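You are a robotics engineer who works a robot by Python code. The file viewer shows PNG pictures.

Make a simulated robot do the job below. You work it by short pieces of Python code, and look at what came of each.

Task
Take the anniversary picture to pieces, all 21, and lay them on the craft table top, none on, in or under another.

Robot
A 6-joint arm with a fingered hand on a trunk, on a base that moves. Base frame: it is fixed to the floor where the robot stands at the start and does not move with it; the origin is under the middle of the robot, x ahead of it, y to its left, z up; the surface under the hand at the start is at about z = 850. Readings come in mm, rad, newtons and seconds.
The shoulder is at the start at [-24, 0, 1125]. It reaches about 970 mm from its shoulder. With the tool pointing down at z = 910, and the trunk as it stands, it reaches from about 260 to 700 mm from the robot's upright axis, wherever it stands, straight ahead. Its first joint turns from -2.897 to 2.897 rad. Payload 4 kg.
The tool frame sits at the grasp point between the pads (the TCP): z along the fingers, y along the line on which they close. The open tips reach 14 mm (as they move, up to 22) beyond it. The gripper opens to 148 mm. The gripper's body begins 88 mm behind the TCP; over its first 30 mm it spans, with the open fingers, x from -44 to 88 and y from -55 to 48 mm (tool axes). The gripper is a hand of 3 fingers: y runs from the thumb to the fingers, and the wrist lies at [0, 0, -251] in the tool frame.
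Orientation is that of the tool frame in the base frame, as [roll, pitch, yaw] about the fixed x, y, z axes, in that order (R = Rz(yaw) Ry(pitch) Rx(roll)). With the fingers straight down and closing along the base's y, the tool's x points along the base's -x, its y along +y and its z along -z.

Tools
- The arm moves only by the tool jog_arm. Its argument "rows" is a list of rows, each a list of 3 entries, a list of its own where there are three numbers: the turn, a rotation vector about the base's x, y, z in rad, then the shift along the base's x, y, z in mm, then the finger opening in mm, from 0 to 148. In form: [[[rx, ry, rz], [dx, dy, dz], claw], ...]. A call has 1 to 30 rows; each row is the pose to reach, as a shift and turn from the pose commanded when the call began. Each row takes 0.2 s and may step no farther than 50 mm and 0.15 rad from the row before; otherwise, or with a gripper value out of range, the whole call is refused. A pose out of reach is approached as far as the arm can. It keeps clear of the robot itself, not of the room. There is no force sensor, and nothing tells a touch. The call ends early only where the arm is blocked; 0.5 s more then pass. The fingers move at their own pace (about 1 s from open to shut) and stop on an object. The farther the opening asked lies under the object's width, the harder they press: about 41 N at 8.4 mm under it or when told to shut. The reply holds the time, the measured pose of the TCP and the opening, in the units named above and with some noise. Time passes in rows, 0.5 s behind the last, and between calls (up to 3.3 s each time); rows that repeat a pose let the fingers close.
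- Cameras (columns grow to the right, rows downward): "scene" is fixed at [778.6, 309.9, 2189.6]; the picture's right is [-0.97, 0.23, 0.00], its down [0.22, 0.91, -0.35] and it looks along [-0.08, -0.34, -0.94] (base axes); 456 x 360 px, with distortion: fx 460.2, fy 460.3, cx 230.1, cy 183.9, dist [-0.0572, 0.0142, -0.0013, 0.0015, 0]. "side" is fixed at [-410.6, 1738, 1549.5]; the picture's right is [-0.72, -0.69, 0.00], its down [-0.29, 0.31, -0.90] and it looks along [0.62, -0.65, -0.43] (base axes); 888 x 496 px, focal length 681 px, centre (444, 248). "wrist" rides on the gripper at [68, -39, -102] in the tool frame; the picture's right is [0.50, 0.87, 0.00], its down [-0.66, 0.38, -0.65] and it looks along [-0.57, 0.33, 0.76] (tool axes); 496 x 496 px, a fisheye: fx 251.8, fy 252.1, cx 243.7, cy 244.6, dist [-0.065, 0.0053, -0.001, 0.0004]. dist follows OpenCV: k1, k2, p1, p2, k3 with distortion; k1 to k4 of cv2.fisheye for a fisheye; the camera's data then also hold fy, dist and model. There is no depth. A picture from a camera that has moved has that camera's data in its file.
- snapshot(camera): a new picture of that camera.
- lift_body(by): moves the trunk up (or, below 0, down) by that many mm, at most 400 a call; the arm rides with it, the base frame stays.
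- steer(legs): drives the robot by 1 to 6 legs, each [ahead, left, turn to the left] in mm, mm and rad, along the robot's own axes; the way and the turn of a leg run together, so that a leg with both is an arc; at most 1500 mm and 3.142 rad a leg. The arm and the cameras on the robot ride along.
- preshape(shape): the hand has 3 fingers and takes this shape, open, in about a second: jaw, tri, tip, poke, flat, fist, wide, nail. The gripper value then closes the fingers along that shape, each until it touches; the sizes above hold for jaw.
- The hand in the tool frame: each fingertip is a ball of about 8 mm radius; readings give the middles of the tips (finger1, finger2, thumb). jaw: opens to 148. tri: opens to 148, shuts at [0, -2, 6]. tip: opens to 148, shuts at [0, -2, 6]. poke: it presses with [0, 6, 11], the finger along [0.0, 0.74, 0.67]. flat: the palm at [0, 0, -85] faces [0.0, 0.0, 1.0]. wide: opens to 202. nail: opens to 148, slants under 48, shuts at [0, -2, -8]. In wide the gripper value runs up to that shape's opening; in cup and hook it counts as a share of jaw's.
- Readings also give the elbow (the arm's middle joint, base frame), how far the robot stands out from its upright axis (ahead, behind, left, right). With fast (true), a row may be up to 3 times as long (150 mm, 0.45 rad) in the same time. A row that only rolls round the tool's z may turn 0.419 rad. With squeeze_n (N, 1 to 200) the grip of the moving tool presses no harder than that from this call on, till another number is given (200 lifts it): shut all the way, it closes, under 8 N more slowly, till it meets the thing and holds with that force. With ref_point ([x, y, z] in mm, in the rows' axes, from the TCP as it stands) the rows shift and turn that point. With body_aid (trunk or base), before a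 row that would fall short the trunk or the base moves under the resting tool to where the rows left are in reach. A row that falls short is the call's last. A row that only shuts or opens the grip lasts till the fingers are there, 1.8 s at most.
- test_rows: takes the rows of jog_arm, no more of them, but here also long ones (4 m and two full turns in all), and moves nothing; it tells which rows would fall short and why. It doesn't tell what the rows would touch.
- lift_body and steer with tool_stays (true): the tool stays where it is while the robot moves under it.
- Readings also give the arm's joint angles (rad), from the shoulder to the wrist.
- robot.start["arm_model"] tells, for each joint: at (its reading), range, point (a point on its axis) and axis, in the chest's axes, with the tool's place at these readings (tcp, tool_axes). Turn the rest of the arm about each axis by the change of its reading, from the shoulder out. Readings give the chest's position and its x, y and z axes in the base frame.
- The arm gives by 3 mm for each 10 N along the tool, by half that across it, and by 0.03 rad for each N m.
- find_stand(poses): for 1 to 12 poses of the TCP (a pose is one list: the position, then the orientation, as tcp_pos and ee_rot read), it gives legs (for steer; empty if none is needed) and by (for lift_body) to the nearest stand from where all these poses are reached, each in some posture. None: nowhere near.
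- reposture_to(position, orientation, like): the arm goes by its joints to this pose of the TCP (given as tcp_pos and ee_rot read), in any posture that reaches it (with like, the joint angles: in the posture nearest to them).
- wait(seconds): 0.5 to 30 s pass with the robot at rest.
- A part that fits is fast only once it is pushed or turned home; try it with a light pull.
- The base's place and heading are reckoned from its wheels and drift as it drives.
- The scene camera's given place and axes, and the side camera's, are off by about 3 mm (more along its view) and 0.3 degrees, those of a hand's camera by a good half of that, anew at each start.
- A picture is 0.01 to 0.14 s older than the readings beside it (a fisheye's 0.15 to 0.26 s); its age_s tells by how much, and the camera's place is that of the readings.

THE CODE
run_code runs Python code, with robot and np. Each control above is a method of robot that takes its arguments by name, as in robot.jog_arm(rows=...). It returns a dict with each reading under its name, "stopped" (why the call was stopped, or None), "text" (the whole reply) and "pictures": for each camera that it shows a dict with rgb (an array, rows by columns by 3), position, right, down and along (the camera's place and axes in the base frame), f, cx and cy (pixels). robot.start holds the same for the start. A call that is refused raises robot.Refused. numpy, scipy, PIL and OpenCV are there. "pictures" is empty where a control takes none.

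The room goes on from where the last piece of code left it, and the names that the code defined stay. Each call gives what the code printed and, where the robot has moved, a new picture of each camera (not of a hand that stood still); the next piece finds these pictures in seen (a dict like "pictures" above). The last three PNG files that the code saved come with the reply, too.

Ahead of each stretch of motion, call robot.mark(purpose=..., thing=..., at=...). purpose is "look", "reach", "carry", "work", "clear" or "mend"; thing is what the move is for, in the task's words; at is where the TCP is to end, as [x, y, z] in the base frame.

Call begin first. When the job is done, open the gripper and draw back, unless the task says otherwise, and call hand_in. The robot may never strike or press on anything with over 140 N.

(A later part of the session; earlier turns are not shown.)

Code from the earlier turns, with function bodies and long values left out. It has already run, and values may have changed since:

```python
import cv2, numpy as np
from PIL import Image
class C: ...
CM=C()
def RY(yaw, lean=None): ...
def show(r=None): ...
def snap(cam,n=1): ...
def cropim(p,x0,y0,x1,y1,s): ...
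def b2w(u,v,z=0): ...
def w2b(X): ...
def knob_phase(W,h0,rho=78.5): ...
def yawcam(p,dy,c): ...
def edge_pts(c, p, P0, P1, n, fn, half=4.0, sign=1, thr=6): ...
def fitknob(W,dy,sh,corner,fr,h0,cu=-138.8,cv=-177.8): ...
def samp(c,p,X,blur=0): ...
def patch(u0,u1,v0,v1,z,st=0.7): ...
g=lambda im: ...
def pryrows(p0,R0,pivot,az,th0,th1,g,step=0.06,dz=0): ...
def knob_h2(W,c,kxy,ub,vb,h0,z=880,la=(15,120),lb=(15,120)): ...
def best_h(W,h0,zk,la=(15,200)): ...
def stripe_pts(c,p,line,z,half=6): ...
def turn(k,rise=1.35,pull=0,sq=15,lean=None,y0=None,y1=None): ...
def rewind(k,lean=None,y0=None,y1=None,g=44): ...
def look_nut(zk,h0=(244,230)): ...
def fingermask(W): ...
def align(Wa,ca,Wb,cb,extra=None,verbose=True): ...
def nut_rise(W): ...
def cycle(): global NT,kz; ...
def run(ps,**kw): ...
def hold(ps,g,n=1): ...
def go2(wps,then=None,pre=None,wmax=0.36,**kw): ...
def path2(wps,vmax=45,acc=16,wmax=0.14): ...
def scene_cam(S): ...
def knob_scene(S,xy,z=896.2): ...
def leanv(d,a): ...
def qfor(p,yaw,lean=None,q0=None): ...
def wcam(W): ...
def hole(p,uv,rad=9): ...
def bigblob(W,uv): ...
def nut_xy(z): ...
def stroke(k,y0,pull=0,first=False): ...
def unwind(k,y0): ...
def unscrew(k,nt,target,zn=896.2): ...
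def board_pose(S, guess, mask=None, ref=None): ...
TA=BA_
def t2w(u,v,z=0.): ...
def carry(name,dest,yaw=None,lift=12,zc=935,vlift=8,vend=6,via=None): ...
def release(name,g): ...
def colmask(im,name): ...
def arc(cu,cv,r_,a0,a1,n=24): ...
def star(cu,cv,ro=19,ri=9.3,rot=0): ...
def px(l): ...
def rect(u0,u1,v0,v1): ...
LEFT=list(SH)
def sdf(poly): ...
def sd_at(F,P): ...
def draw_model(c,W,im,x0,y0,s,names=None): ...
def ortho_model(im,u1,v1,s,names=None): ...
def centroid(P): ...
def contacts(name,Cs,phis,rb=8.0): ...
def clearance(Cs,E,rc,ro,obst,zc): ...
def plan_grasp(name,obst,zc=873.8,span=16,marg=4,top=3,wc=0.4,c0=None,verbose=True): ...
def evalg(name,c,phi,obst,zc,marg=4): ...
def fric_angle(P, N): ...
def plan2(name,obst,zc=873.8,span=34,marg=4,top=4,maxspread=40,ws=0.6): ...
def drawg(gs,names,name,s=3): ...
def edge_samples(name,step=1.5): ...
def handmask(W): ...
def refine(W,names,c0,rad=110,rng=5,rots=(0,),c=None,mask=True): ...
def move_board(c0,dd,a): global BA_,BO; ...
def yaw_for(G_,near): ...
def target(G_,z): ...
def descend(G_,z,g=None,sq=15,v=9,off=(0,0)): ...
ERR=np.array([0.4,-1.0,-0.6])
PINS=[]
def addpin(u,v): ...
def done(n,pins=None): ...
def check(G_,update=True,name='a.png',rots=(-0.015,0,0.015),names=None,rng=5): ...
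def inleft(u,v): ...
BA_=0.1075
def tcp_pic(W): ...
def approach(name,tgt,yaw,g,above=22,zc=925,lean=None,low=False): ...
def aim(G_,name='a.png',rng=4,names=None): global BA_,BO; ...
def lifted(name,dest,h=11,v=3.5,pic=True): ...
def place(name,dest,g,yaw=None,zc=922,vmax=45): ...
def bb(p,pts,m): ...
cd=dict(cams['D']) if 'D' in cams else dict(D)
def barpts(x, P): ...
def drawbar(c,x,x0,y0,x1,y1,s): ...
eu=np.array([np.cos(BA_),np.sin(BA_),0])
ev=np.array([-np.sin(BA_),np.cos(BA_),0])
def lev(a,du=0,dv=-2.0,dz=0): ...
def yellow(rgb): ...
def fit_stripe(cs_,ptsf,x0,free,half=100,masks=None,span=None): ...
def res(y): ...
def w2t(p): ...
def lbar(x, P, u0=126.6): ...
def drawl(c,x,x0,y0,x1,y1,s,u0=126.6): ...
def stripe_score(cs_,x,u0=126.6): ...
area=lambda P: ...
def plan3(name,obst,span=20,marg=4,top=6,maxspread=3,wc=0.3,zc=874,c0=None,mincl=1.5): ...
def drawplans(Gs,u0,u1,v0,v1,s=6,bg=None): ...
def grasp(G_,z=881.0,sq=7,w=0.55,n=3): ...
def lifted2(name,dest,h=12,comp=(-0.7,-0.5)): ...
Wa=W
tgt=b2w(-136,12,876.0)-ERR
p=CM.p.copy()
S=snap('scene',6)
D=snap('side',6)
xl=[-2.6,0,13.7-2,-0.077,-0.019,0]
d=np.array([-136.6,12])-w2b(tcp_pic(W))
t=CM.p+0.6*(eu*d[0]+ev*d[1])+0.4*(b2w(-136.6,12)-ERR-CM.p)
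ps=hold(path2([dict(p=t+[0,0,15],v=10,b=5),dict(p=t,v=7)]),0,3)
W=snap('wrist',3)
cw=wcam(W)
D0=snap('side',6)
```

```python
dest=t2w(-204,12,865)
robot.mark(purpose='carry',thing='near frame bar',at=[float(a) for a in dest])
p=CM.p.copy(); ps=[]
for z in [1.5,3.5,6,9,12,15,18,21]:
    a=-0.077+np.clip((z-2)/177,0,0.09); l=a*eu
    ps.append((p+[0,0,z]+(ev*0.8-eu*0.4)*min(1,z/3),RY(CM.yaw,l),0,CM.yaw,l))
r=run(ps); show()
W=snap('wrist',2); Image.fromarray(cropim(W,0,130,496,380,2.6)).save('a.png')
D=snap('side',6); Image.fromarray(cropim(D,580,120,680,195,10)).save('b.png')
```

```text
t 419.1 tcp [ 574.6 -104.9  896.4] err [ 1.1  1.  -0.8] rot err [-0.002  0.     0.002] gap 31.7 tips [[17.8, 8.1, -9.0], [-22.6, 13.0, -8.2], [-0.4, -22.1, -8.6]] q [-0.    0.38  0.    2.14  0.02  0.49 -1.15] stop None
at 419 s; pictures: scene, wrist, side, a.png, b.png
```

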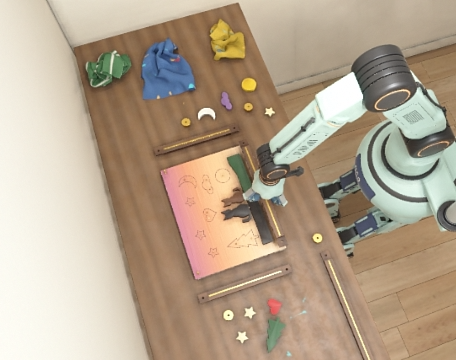

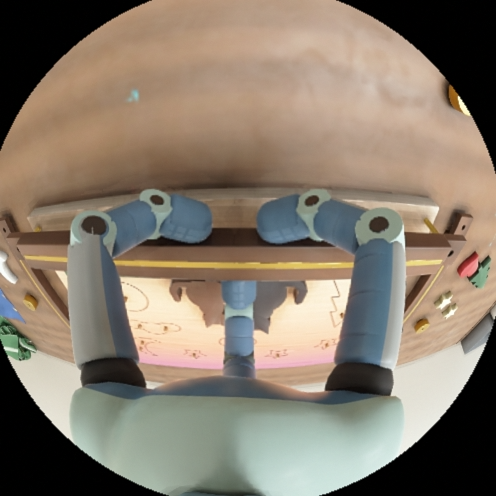

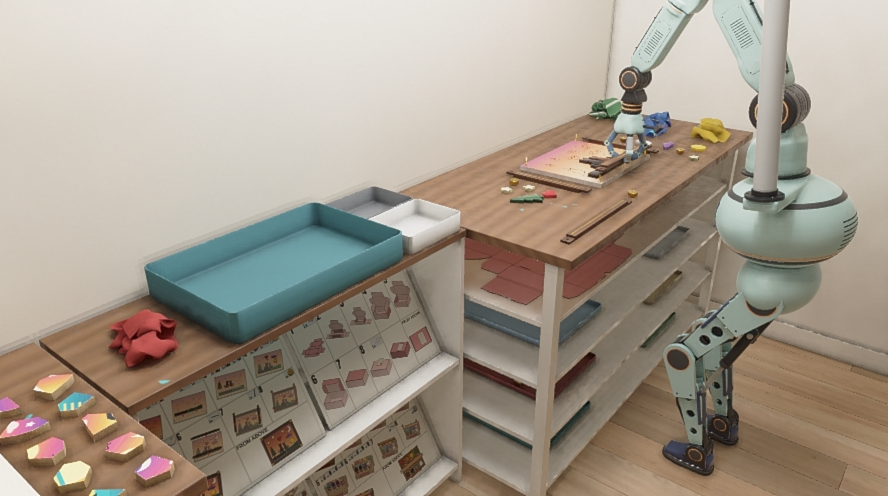

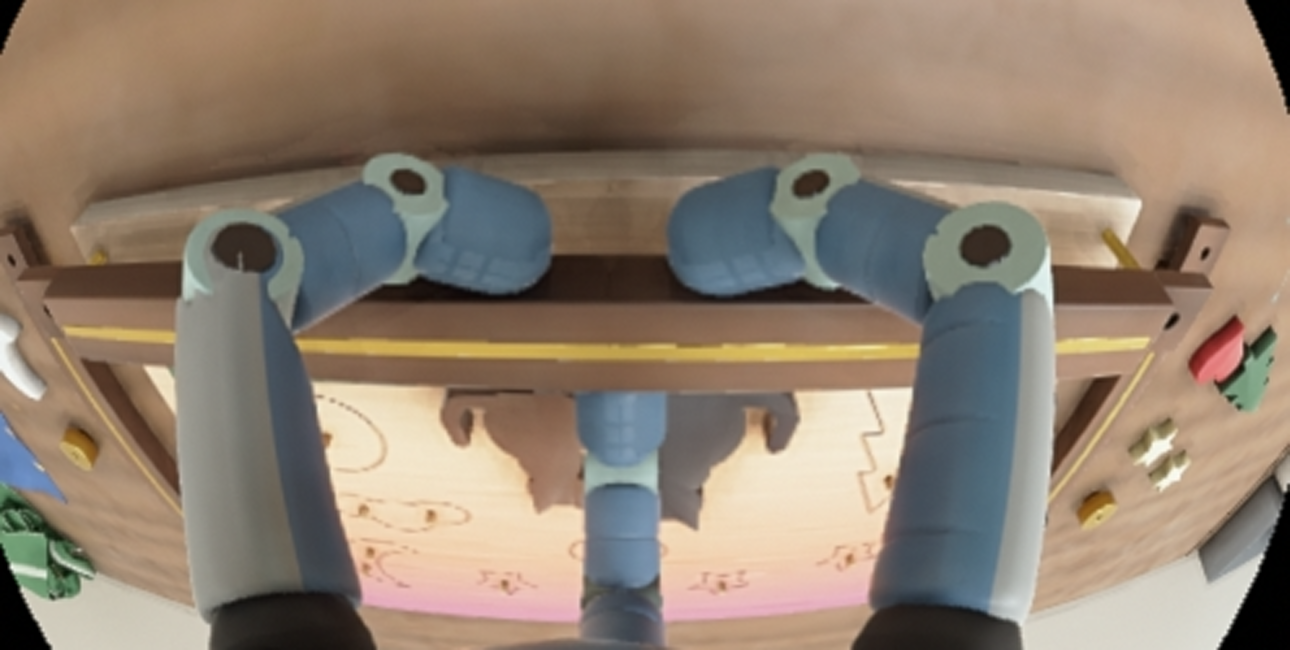

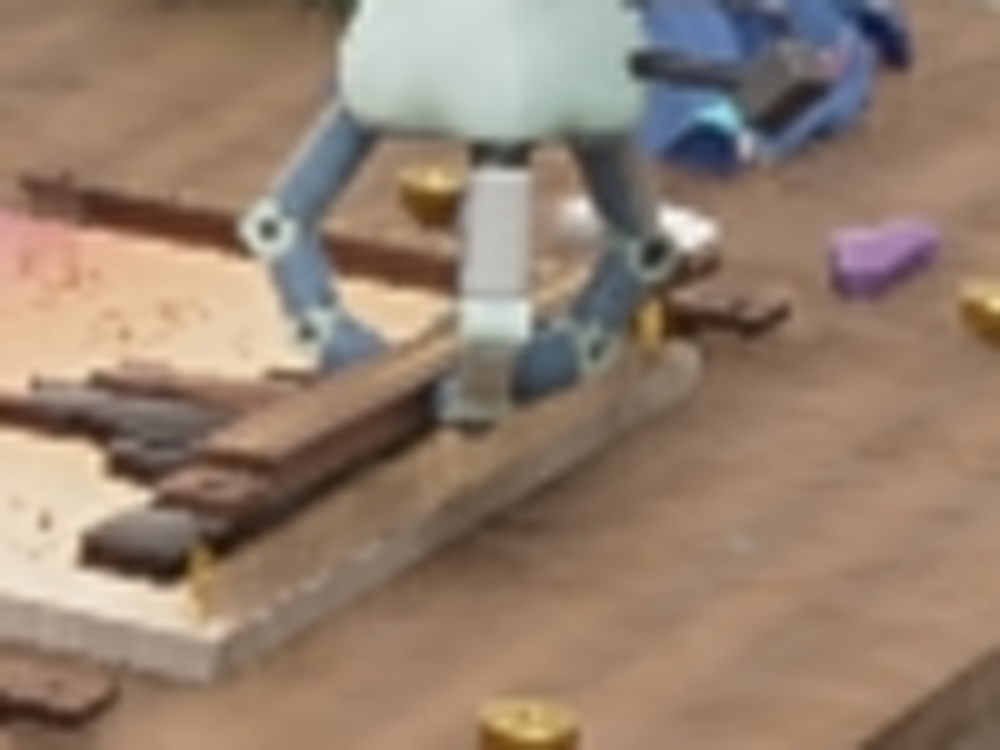

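```python
dest=t2w(-222,-14,848.8); p=CM.p.copy()
wps=[dict(p=p+[0,0,9],lean=-0.012*eu,v=6,b=4,bb=15),dict(p=[dest[0],dest[1],p[2]+8],yaw=CM.yaw+0.019+(TA-BA_),v=24,b=25,ba=25),dict(p=dest+[0,0,9],v=18),dict(p=dest,v=4)]
ps=path2(wps)
rows=[[[float(a) for a in (q[1]*CM.R.inv()).as_rotvec()],[float(a) for a in q[0]-CM.p],0.0] for q in ps]
print(len(rows),robot.test_rows(rows=rows)['text'])
```

```text
11 every row is in reach
fingertips at the last pose, as now bent (base frame): [[483.0, -125.0, 857.0], [523.0, -138.0, 856.0], [486.0, -161.0, 858.0]]
at 419 s; pictures: scene, wrist, side
```

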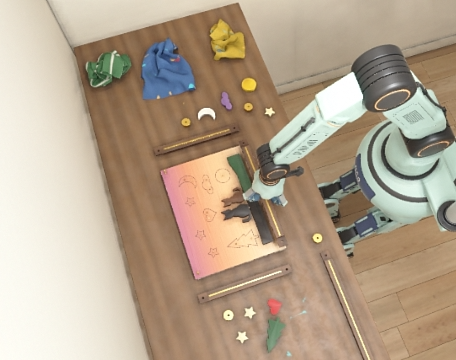

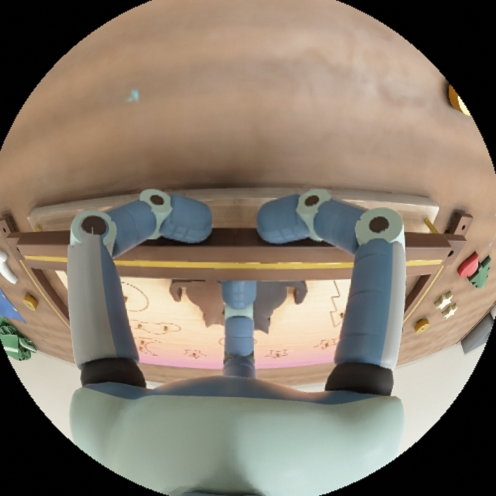

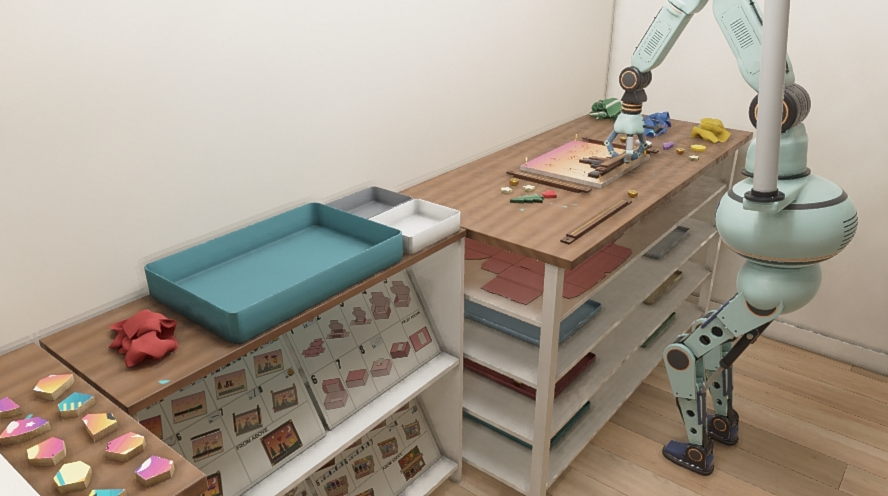

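```python
robot.mark(purpose='carry',thing='near frame bar',at=[float(a) for a in dest])
r=run(ps); show()
W=snap('wrist',1); Image.fromarray(cropim(W,0,130,496,380,2.6)).save('c.png')
release('near frame bar',46); show()
LEFT.remove('near bar')
S=snap('scene',6); cs=scene_cam(S); Image.fromarray(cropim(cs,150,90,350,300,5)).save('a.png')
```

```text
t 421.5 tcp [ 497.  -139.2  848.4] err [ 1.2  0.3 -0.4] rot err [-0.003 -0.001 -0.003] gap 32.4 tips [[17.8, 8.1, -9.0], [-23.1, 12.7, -9.1], [-0.4, -22.1, -8.6]] q [ 0.08  0.4   0.    2.39 -0.03  0.22 -1.18] stop None
t 422.8 tcp [ 496.2 -140.6  850.9] err [ 0.4 -1.1  2.1] rot err [-0.002 -0.003 -0.003] gap 48.7 tips [[27.0, 14.6, -7.9], [-27.3, 15.7, -7.6], [0.0, -30.2, -8.0]] q [ 0.08  0.39  0.    2.39 -0.02  0.22 -1.18] stop None
at 423 s; pictures: scene, wrist, side, c.png, a.png
```

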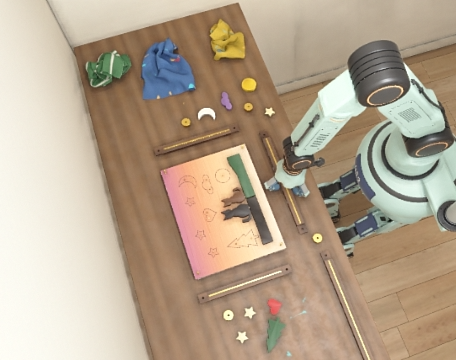

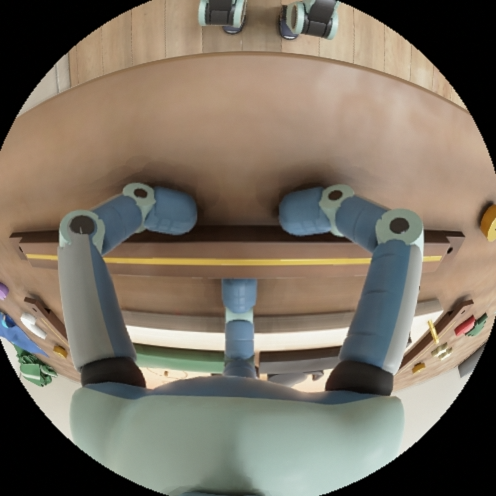

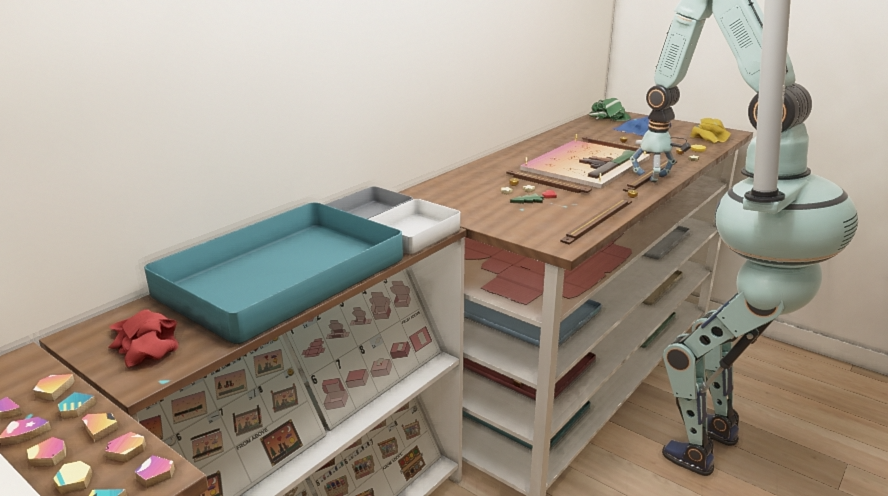

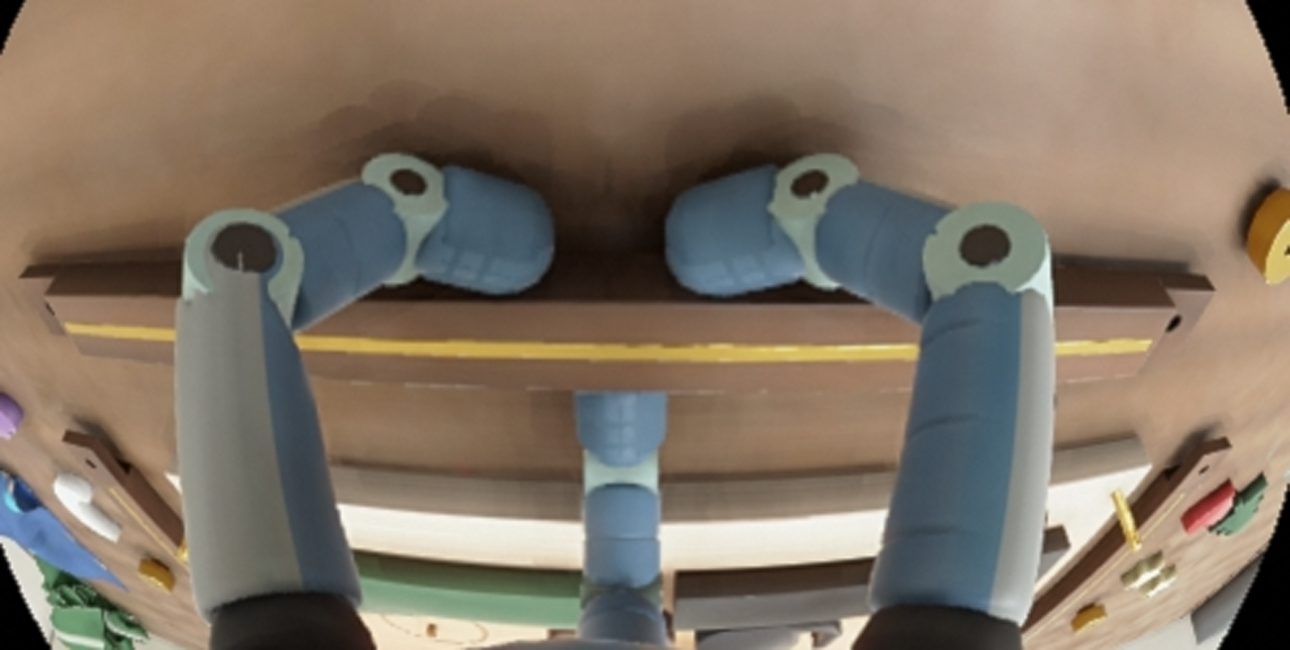

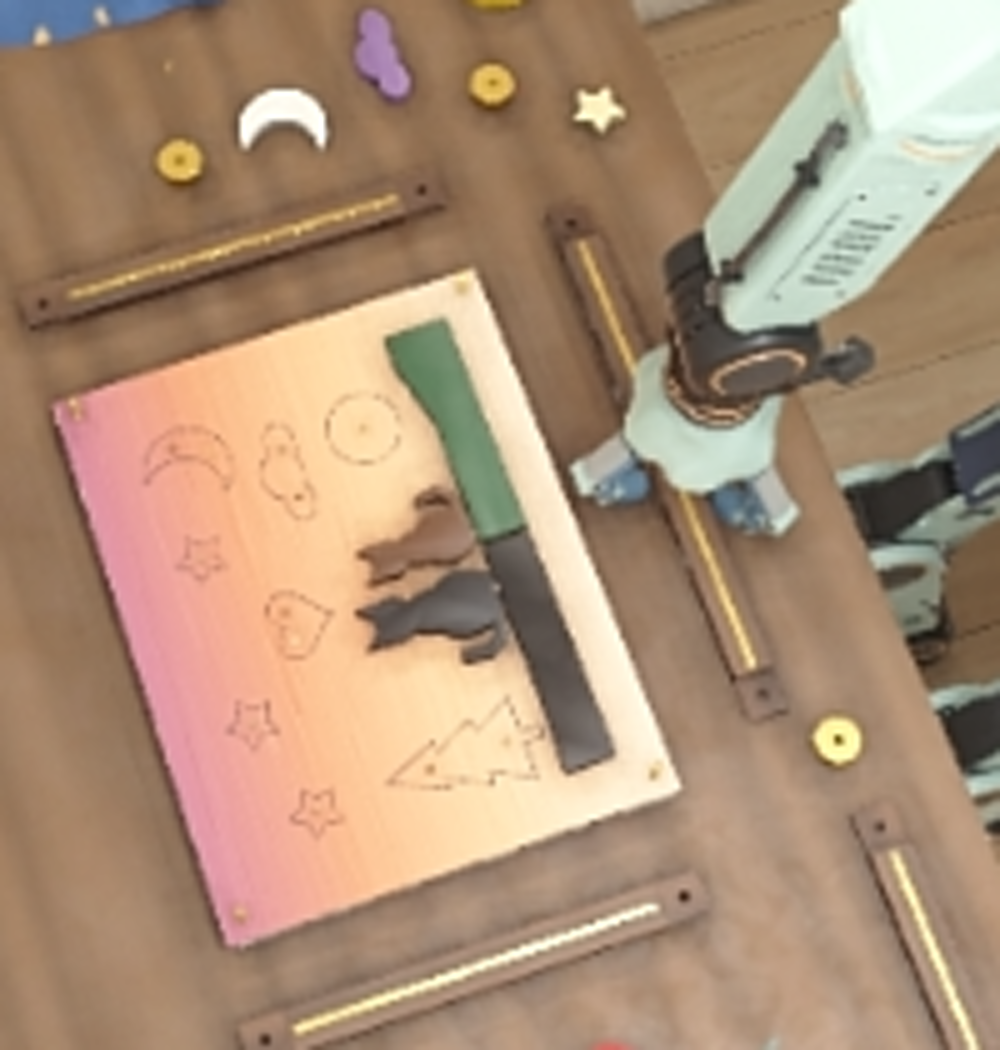

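```python
G=evalg('black strip',(-102.9,82),0,LEFT+PINS,873,3.5)
yaw=yaw_for(G,CM.yaw); tgt=b2w(*G['c'],863.0)-ERR; print(yaw,tgt)
robot.mark(purpose='reach',thing='black strip',at=[float(a) for a in tgt])
p=CM.p.copy()
r=go2([dict(p=[p[0],p[1],908],b=18,bb=35,v=25),dict(p=[tgt[0],tgt[1],908],yaw=yaw,lean=np.zeros(3),g=53,b=8,ba=30,v=35),dict(p=[tgt[0],tgt[1],899],v=10)]); show()
aim(G,rng=4)
```

```text
black strip (-102.9, 82) 0 rc [31.  30.5 30.5] ang [ 4. 60. 60.] clear [ 6.3 57.7 34.3]
-0.41609877559829883 [600.59596495 -33.01380706 863.6       ]
t 425.0 tcp [600.1 -33.9 898.2] err [-0.5 -0.9 -0.8] rot err [-0.002  0.001 -0.001] gap 52.9 tips [[29.7, 16.9, -4.6], [-29.9, 16.4, -5.0], [0.4, -33.9, -5.4]] q [-0.18  0.43  0.    2.02 -0.04  0.56 -0.94] stop None
board shift [-0.25 -1.75] -0.007 score 1.59 317
cmd by hand camera [601.2 -34.3] by scene camera [600.6 -33. ] now [600.6 -33.  899. ] tcp in picture [600.3 -34.5 897.6]
at 425 s; pictures: scene, wrist, side, a.png
```

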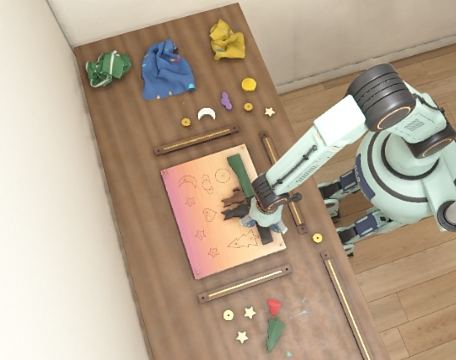

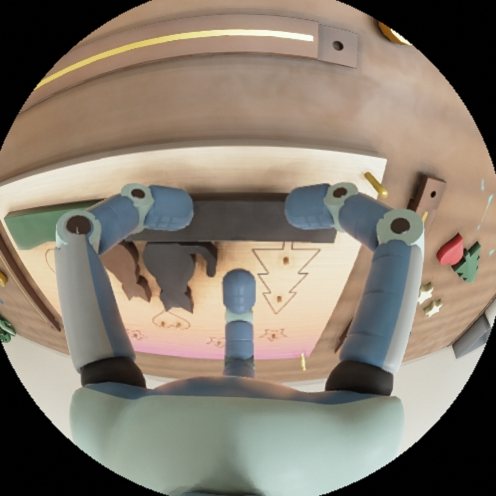

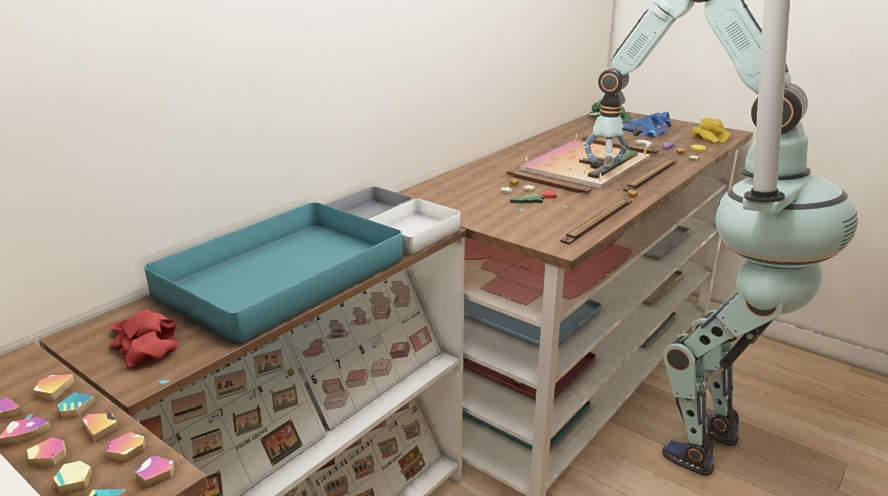

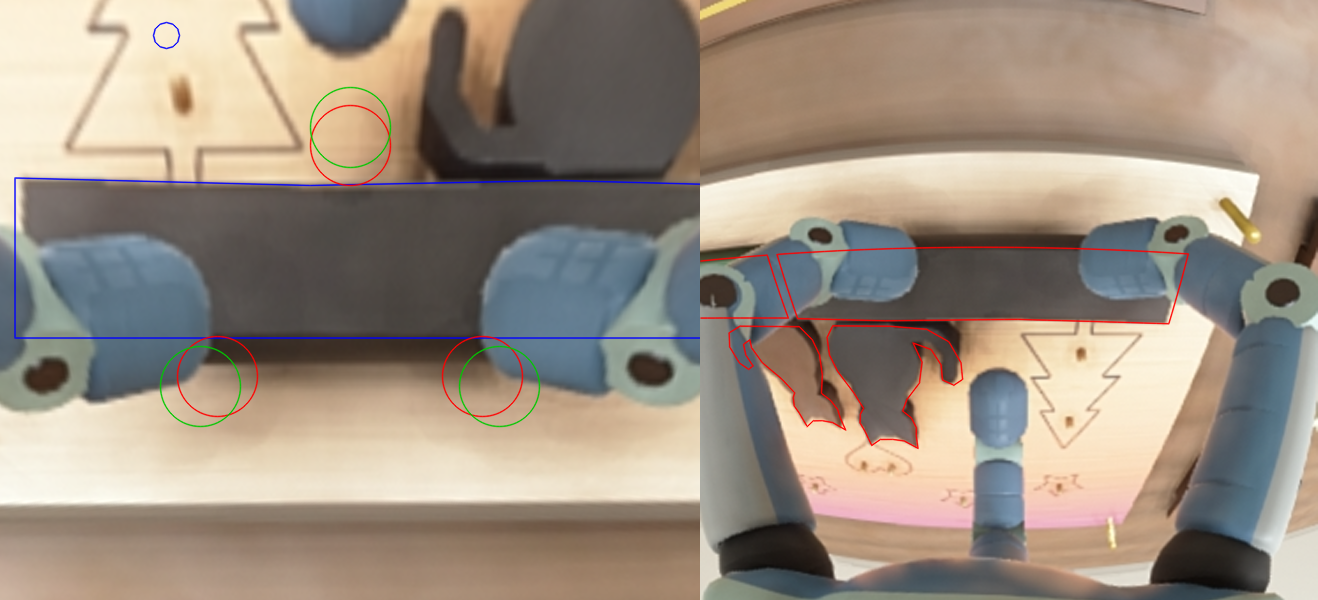

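```python
def nailgrasp(t,g0,ztouch,zend=863.8,sq=5,n=3,g1=48):
    t=np.array(t,float)
    ps=path2([dict(p=[t[0],t[1],ztouch+16],v=12,b=6),dict(p=[t[0],t[1],ztouch],v=7)])
    a=ps[-1]
    if g0>g1+2:
        ps+=[(np.r_[t[:2],0.5*(ztouch+zend)+0.5],a[1],g1,a[3],a[4]),(np.r_[t[:2],zend],a[1],g1,a[3],a[4])]
    else: ps+=[(np.r_[t[:2],zend],a[1],g0,a[3],a[4])]
    r=run(hold(ps,0,n),squeeze_n=sq); show()
    W=snap('wrist',2); Image.fromarray(cropim(W,90,130,400,370,4)).save('a.png'); return W
t=0.55*G['rel']+0.45*G['abs']+eu[:2]*(-0.6)
W=nailgrasp(t,53,869.0)
```

```text
t 426.9 tcp [600.4 -35.2 865.1] err [ 0.1 -1.4  1.3] rot err [-0.002 -0.001  0.001] gap 43.1 tips [[23.9, 12.9, -10.1], [-25.0, 15.3, -10.1], [-0.3, -29.2, -10.0]] q [-0.17  0.5   0.    2.03 -0.05  0.48 -0.93] stop None
at 427 s; pictures: scene, wrist, side, a.png
```

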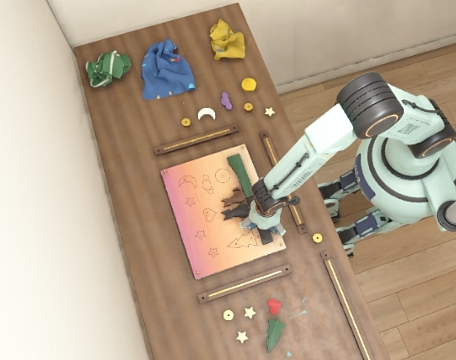

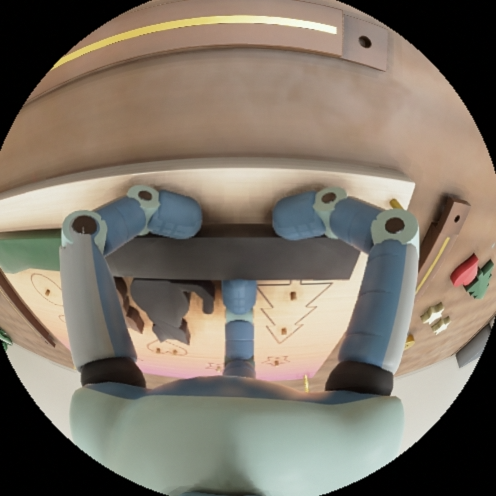

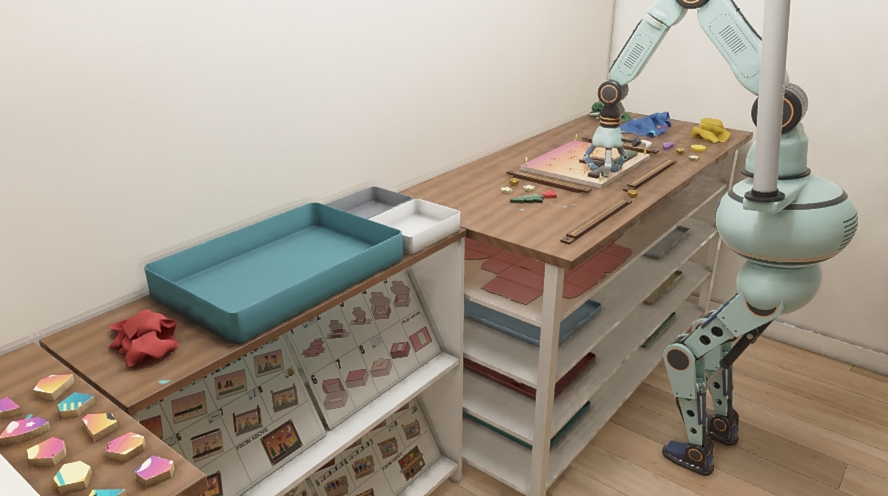

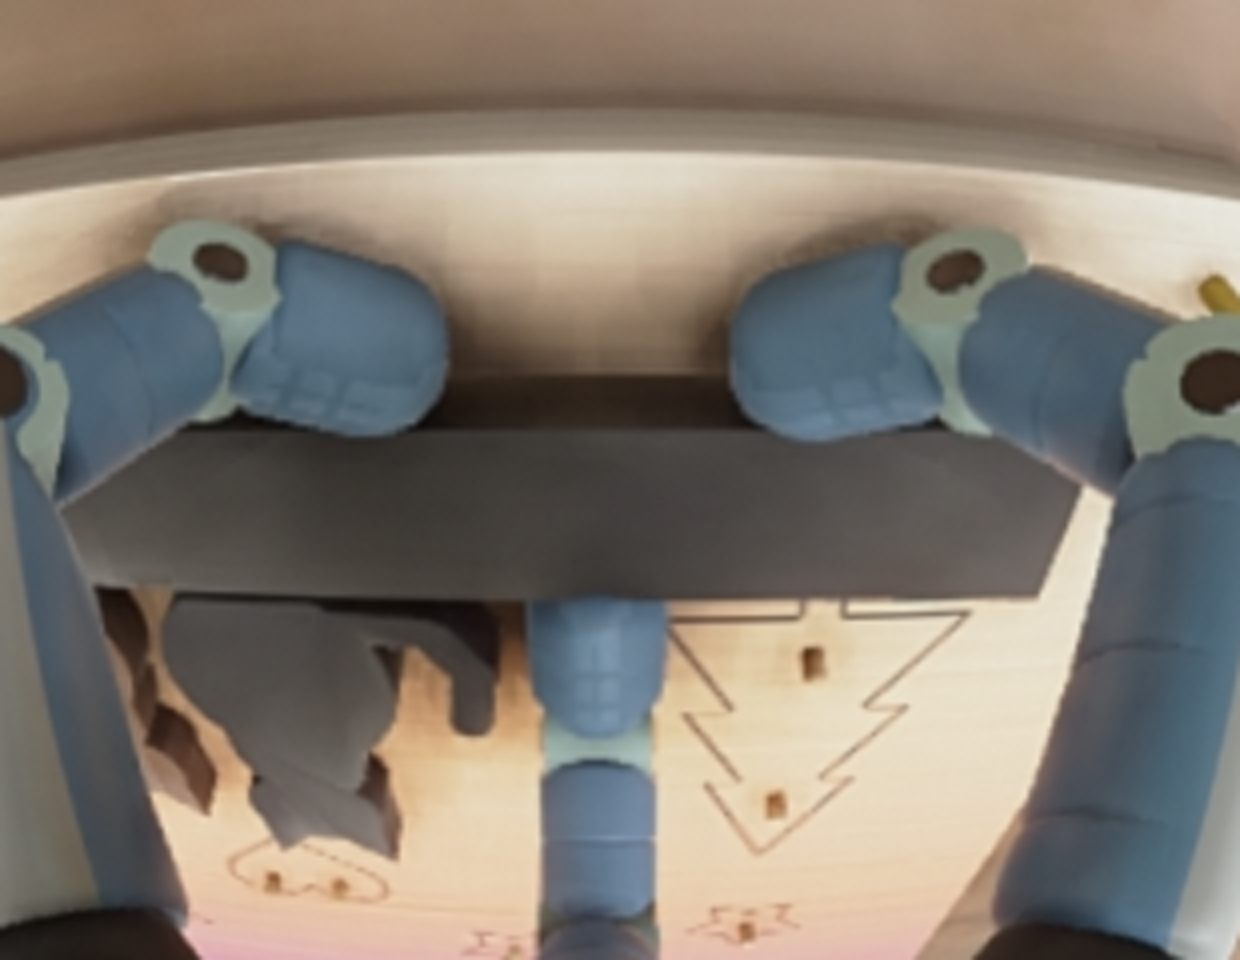

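```python
def lifted3(name,dest,h=14,comp=(-0.5,-0.3)):
    robot.mark(purpose='carry',thing=name,at=[float(a) for a in dest])
    Wa=snap('wrist',1); p=CM.p.copy(); c=np.r_[comp,0]
    zs=[1.5,3.2,5,7.5,10.5,h]
    ps=[(p+c*min(1,z/3.2)+[0,0,z],CM.R,CM.g,CM.yaw,CM.lean) for z in zs]
    r=run(ps); show(); W=snap('wrist',1)
    Image.fromarray(np.vstack([cropim(Wa,70,150,420,350,3),cropim(W,70,150,420,350,3)])).save('b.png')
    D=snap('side',5); Image.fromarray(cropim(D,555,125,655,195,10)).save('c.png')
    return r
dest=t2w(-192,352,849.2)
r=lifted3('black strip',dest,h=15)
```

```text
t 428.6 tcp [599.6 -34.8 877.9] err [-0.2 -0.7 -0.9] rot err [-0.001  0.002 -0.001] gap 38.0 tips [[20.0, 10.9, -10.2], [-24.0, 13.8, -8.6], [0.1, -26.8, -7.7]] q [-0.17  0.48  0.    2.03 -0.04  0.51 -0.94] stop None
at 429 s; pictures: scene, wrist, side, b.png, c.png
```

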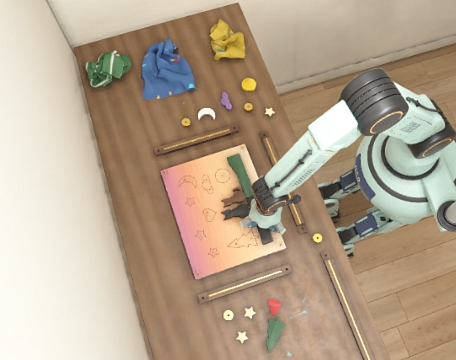

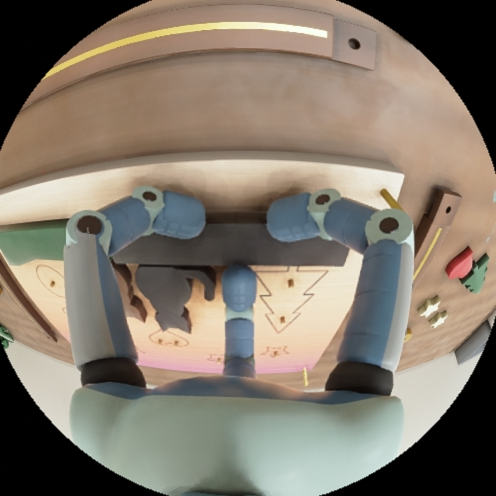

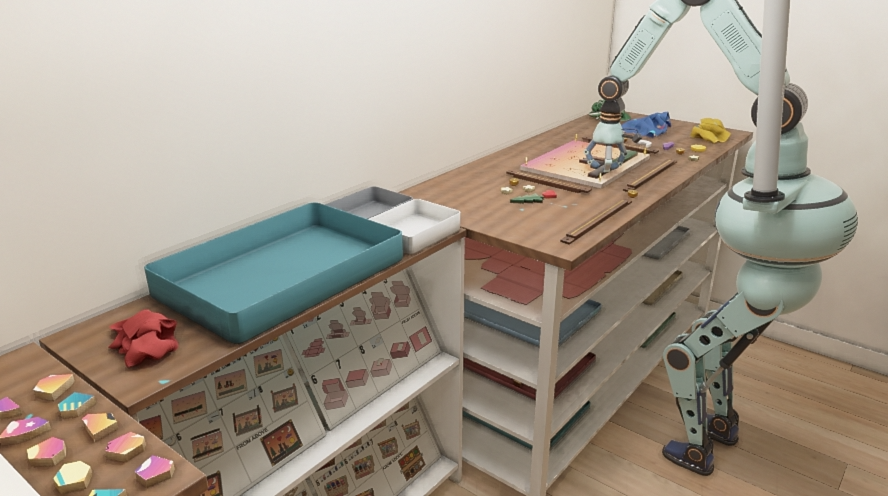

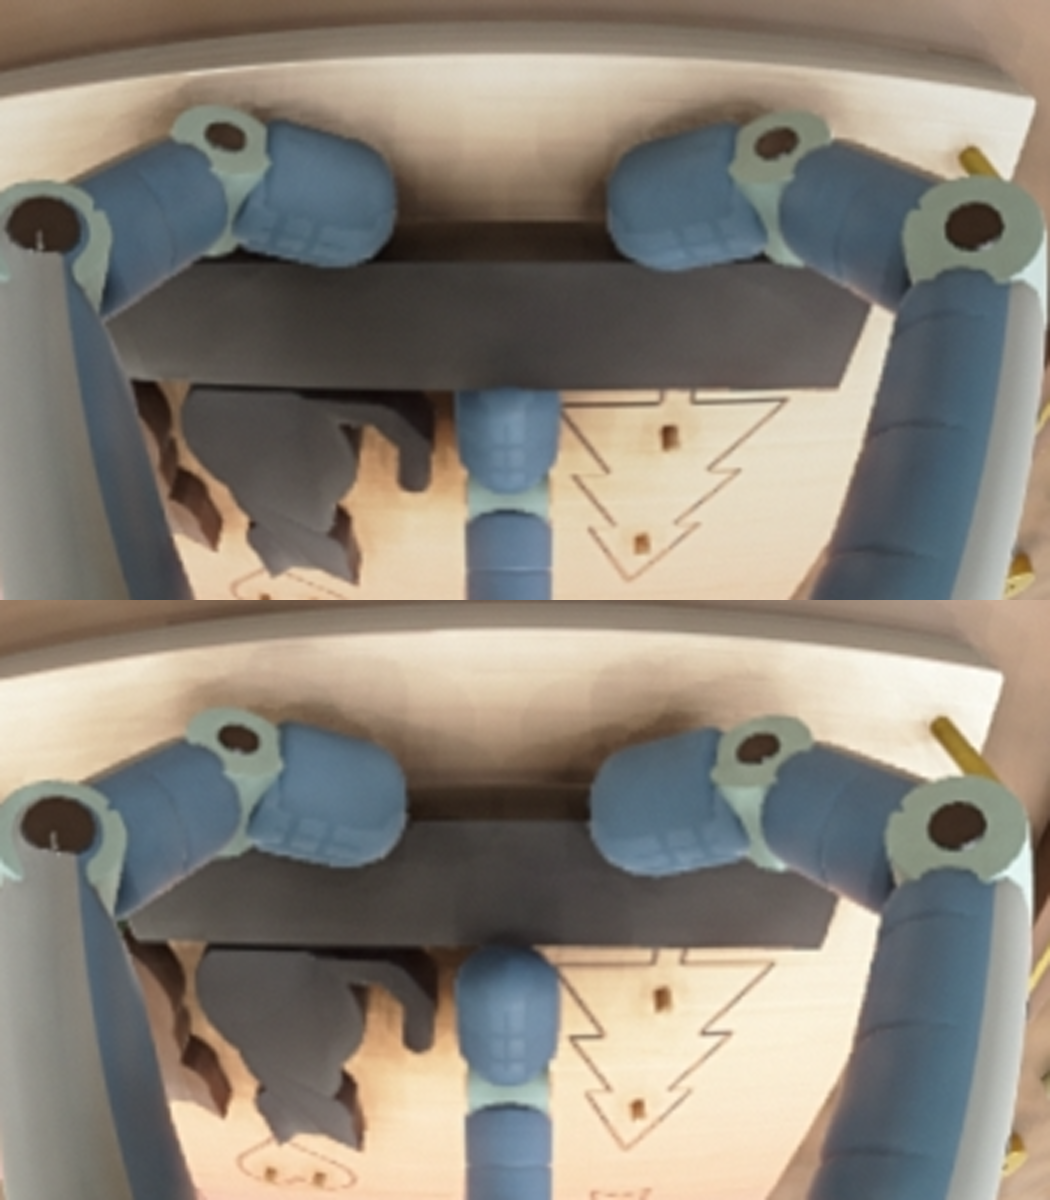

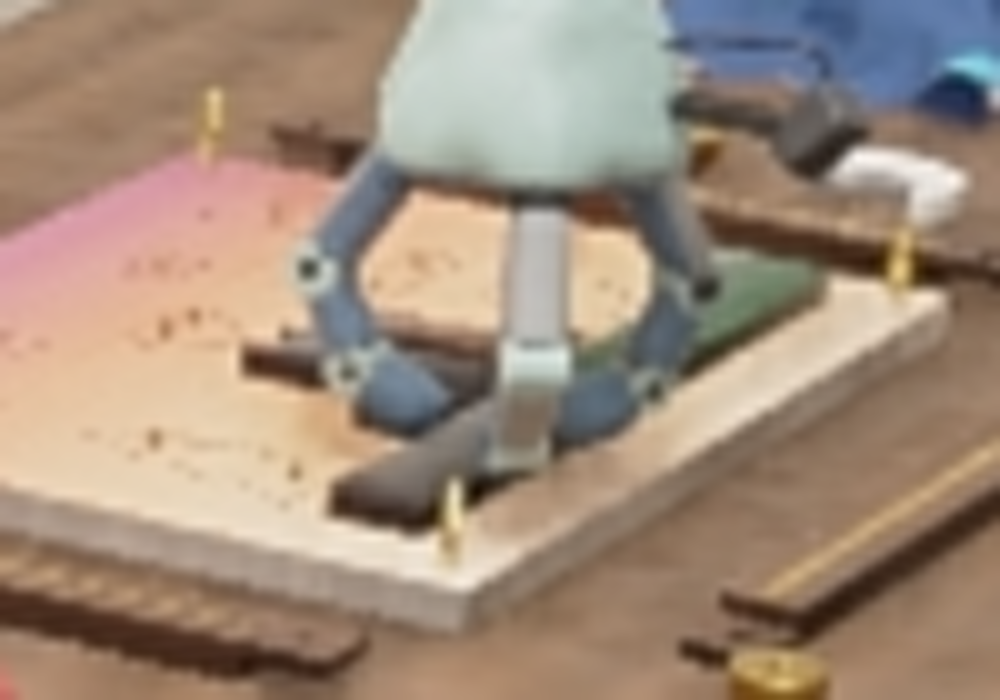

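```python
t=np.r_[CM.p[:2]+[0.1,0.3],863.8]
robot.mark(purpose='mend',thing='black strip',at=[float(a) for a in t])
p=CM.p.copy()
ps=[(p,CM.R,52,CM.yaw,CM.lean)]+[(np.r_[t[:2],z],CM.R,g,CM.yaw,CM.lean) for z,g in ((877,52),(872,52),(868.5,52),(866,48),(863.8,48))]
r=run(hold(ps,0,4),squeeze_n=11); show()
W=snap('wrist',2); Image.fromarray(cropim(W,90,130,400,370,4)).save('a.png')
```

```text
t 431.5 tcp [599.3 -35.4 866.9] err [-0.6 -1.6  3.1] rot err [-0.004  0.002 -0.001] gap 39.4 tips [[21.0, 8.7, -10.9], [-23.9, 14.6, -10.4], [-0.6, -27.2, -9.2]] q [-0.17  0.5   0.    2.03 -0.06  0.48 -0.93] stop None
at 432 s; pictures: scene, wrist, side, a.png
```

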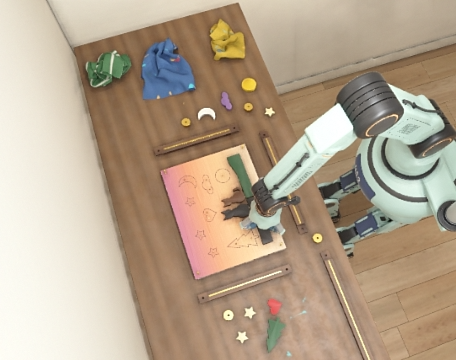

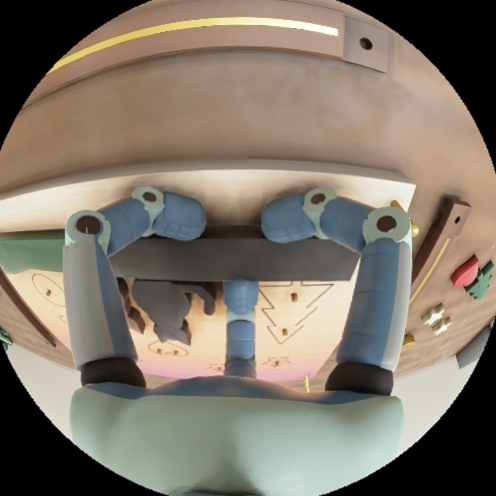

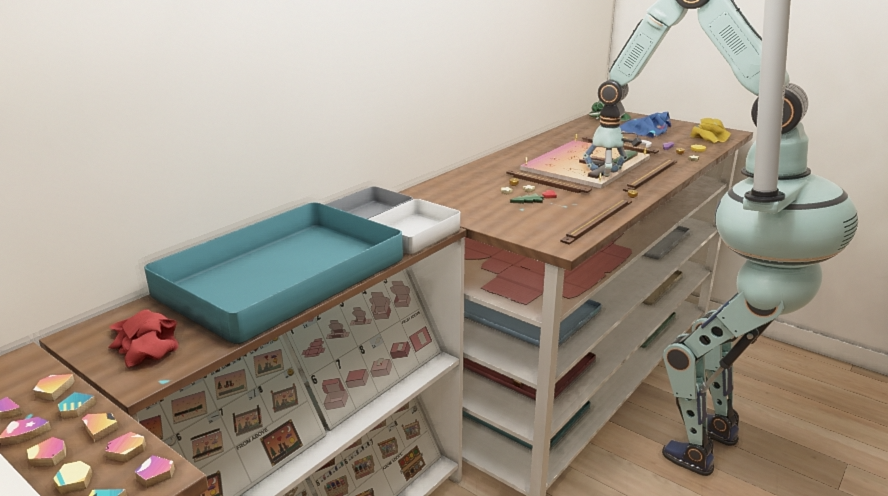

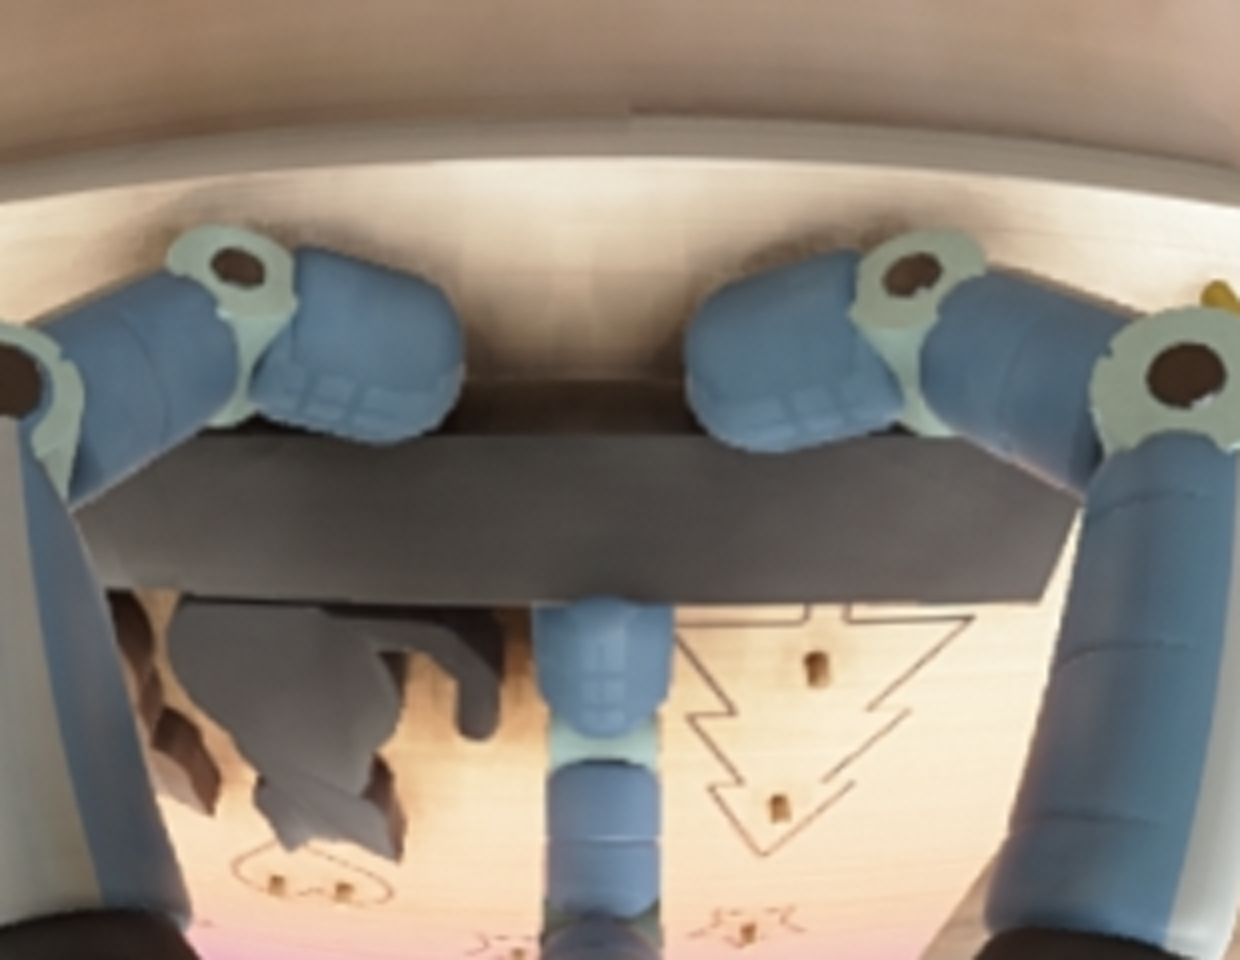

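```python
r=lifted3('black strip',dest,h=14,comp=(-0.3,0))
```

```text
t 433.0 tcp [599.1 -34.  876.8] err [-0.5 -0.2 -1. ] rot err [-0.001  0.001 -0.001] gap 36.9 tips [[19.4, 8.5, -11.2], [-25.2, 15.8, -8.5], [-0.9, -25.5, -9.4]] q [-0.17  0.48  0.    2.03 -0.04  0.51 -0.94] stop None
at 433 s; pictures: scene, wrist, side, b.png, c.png
```

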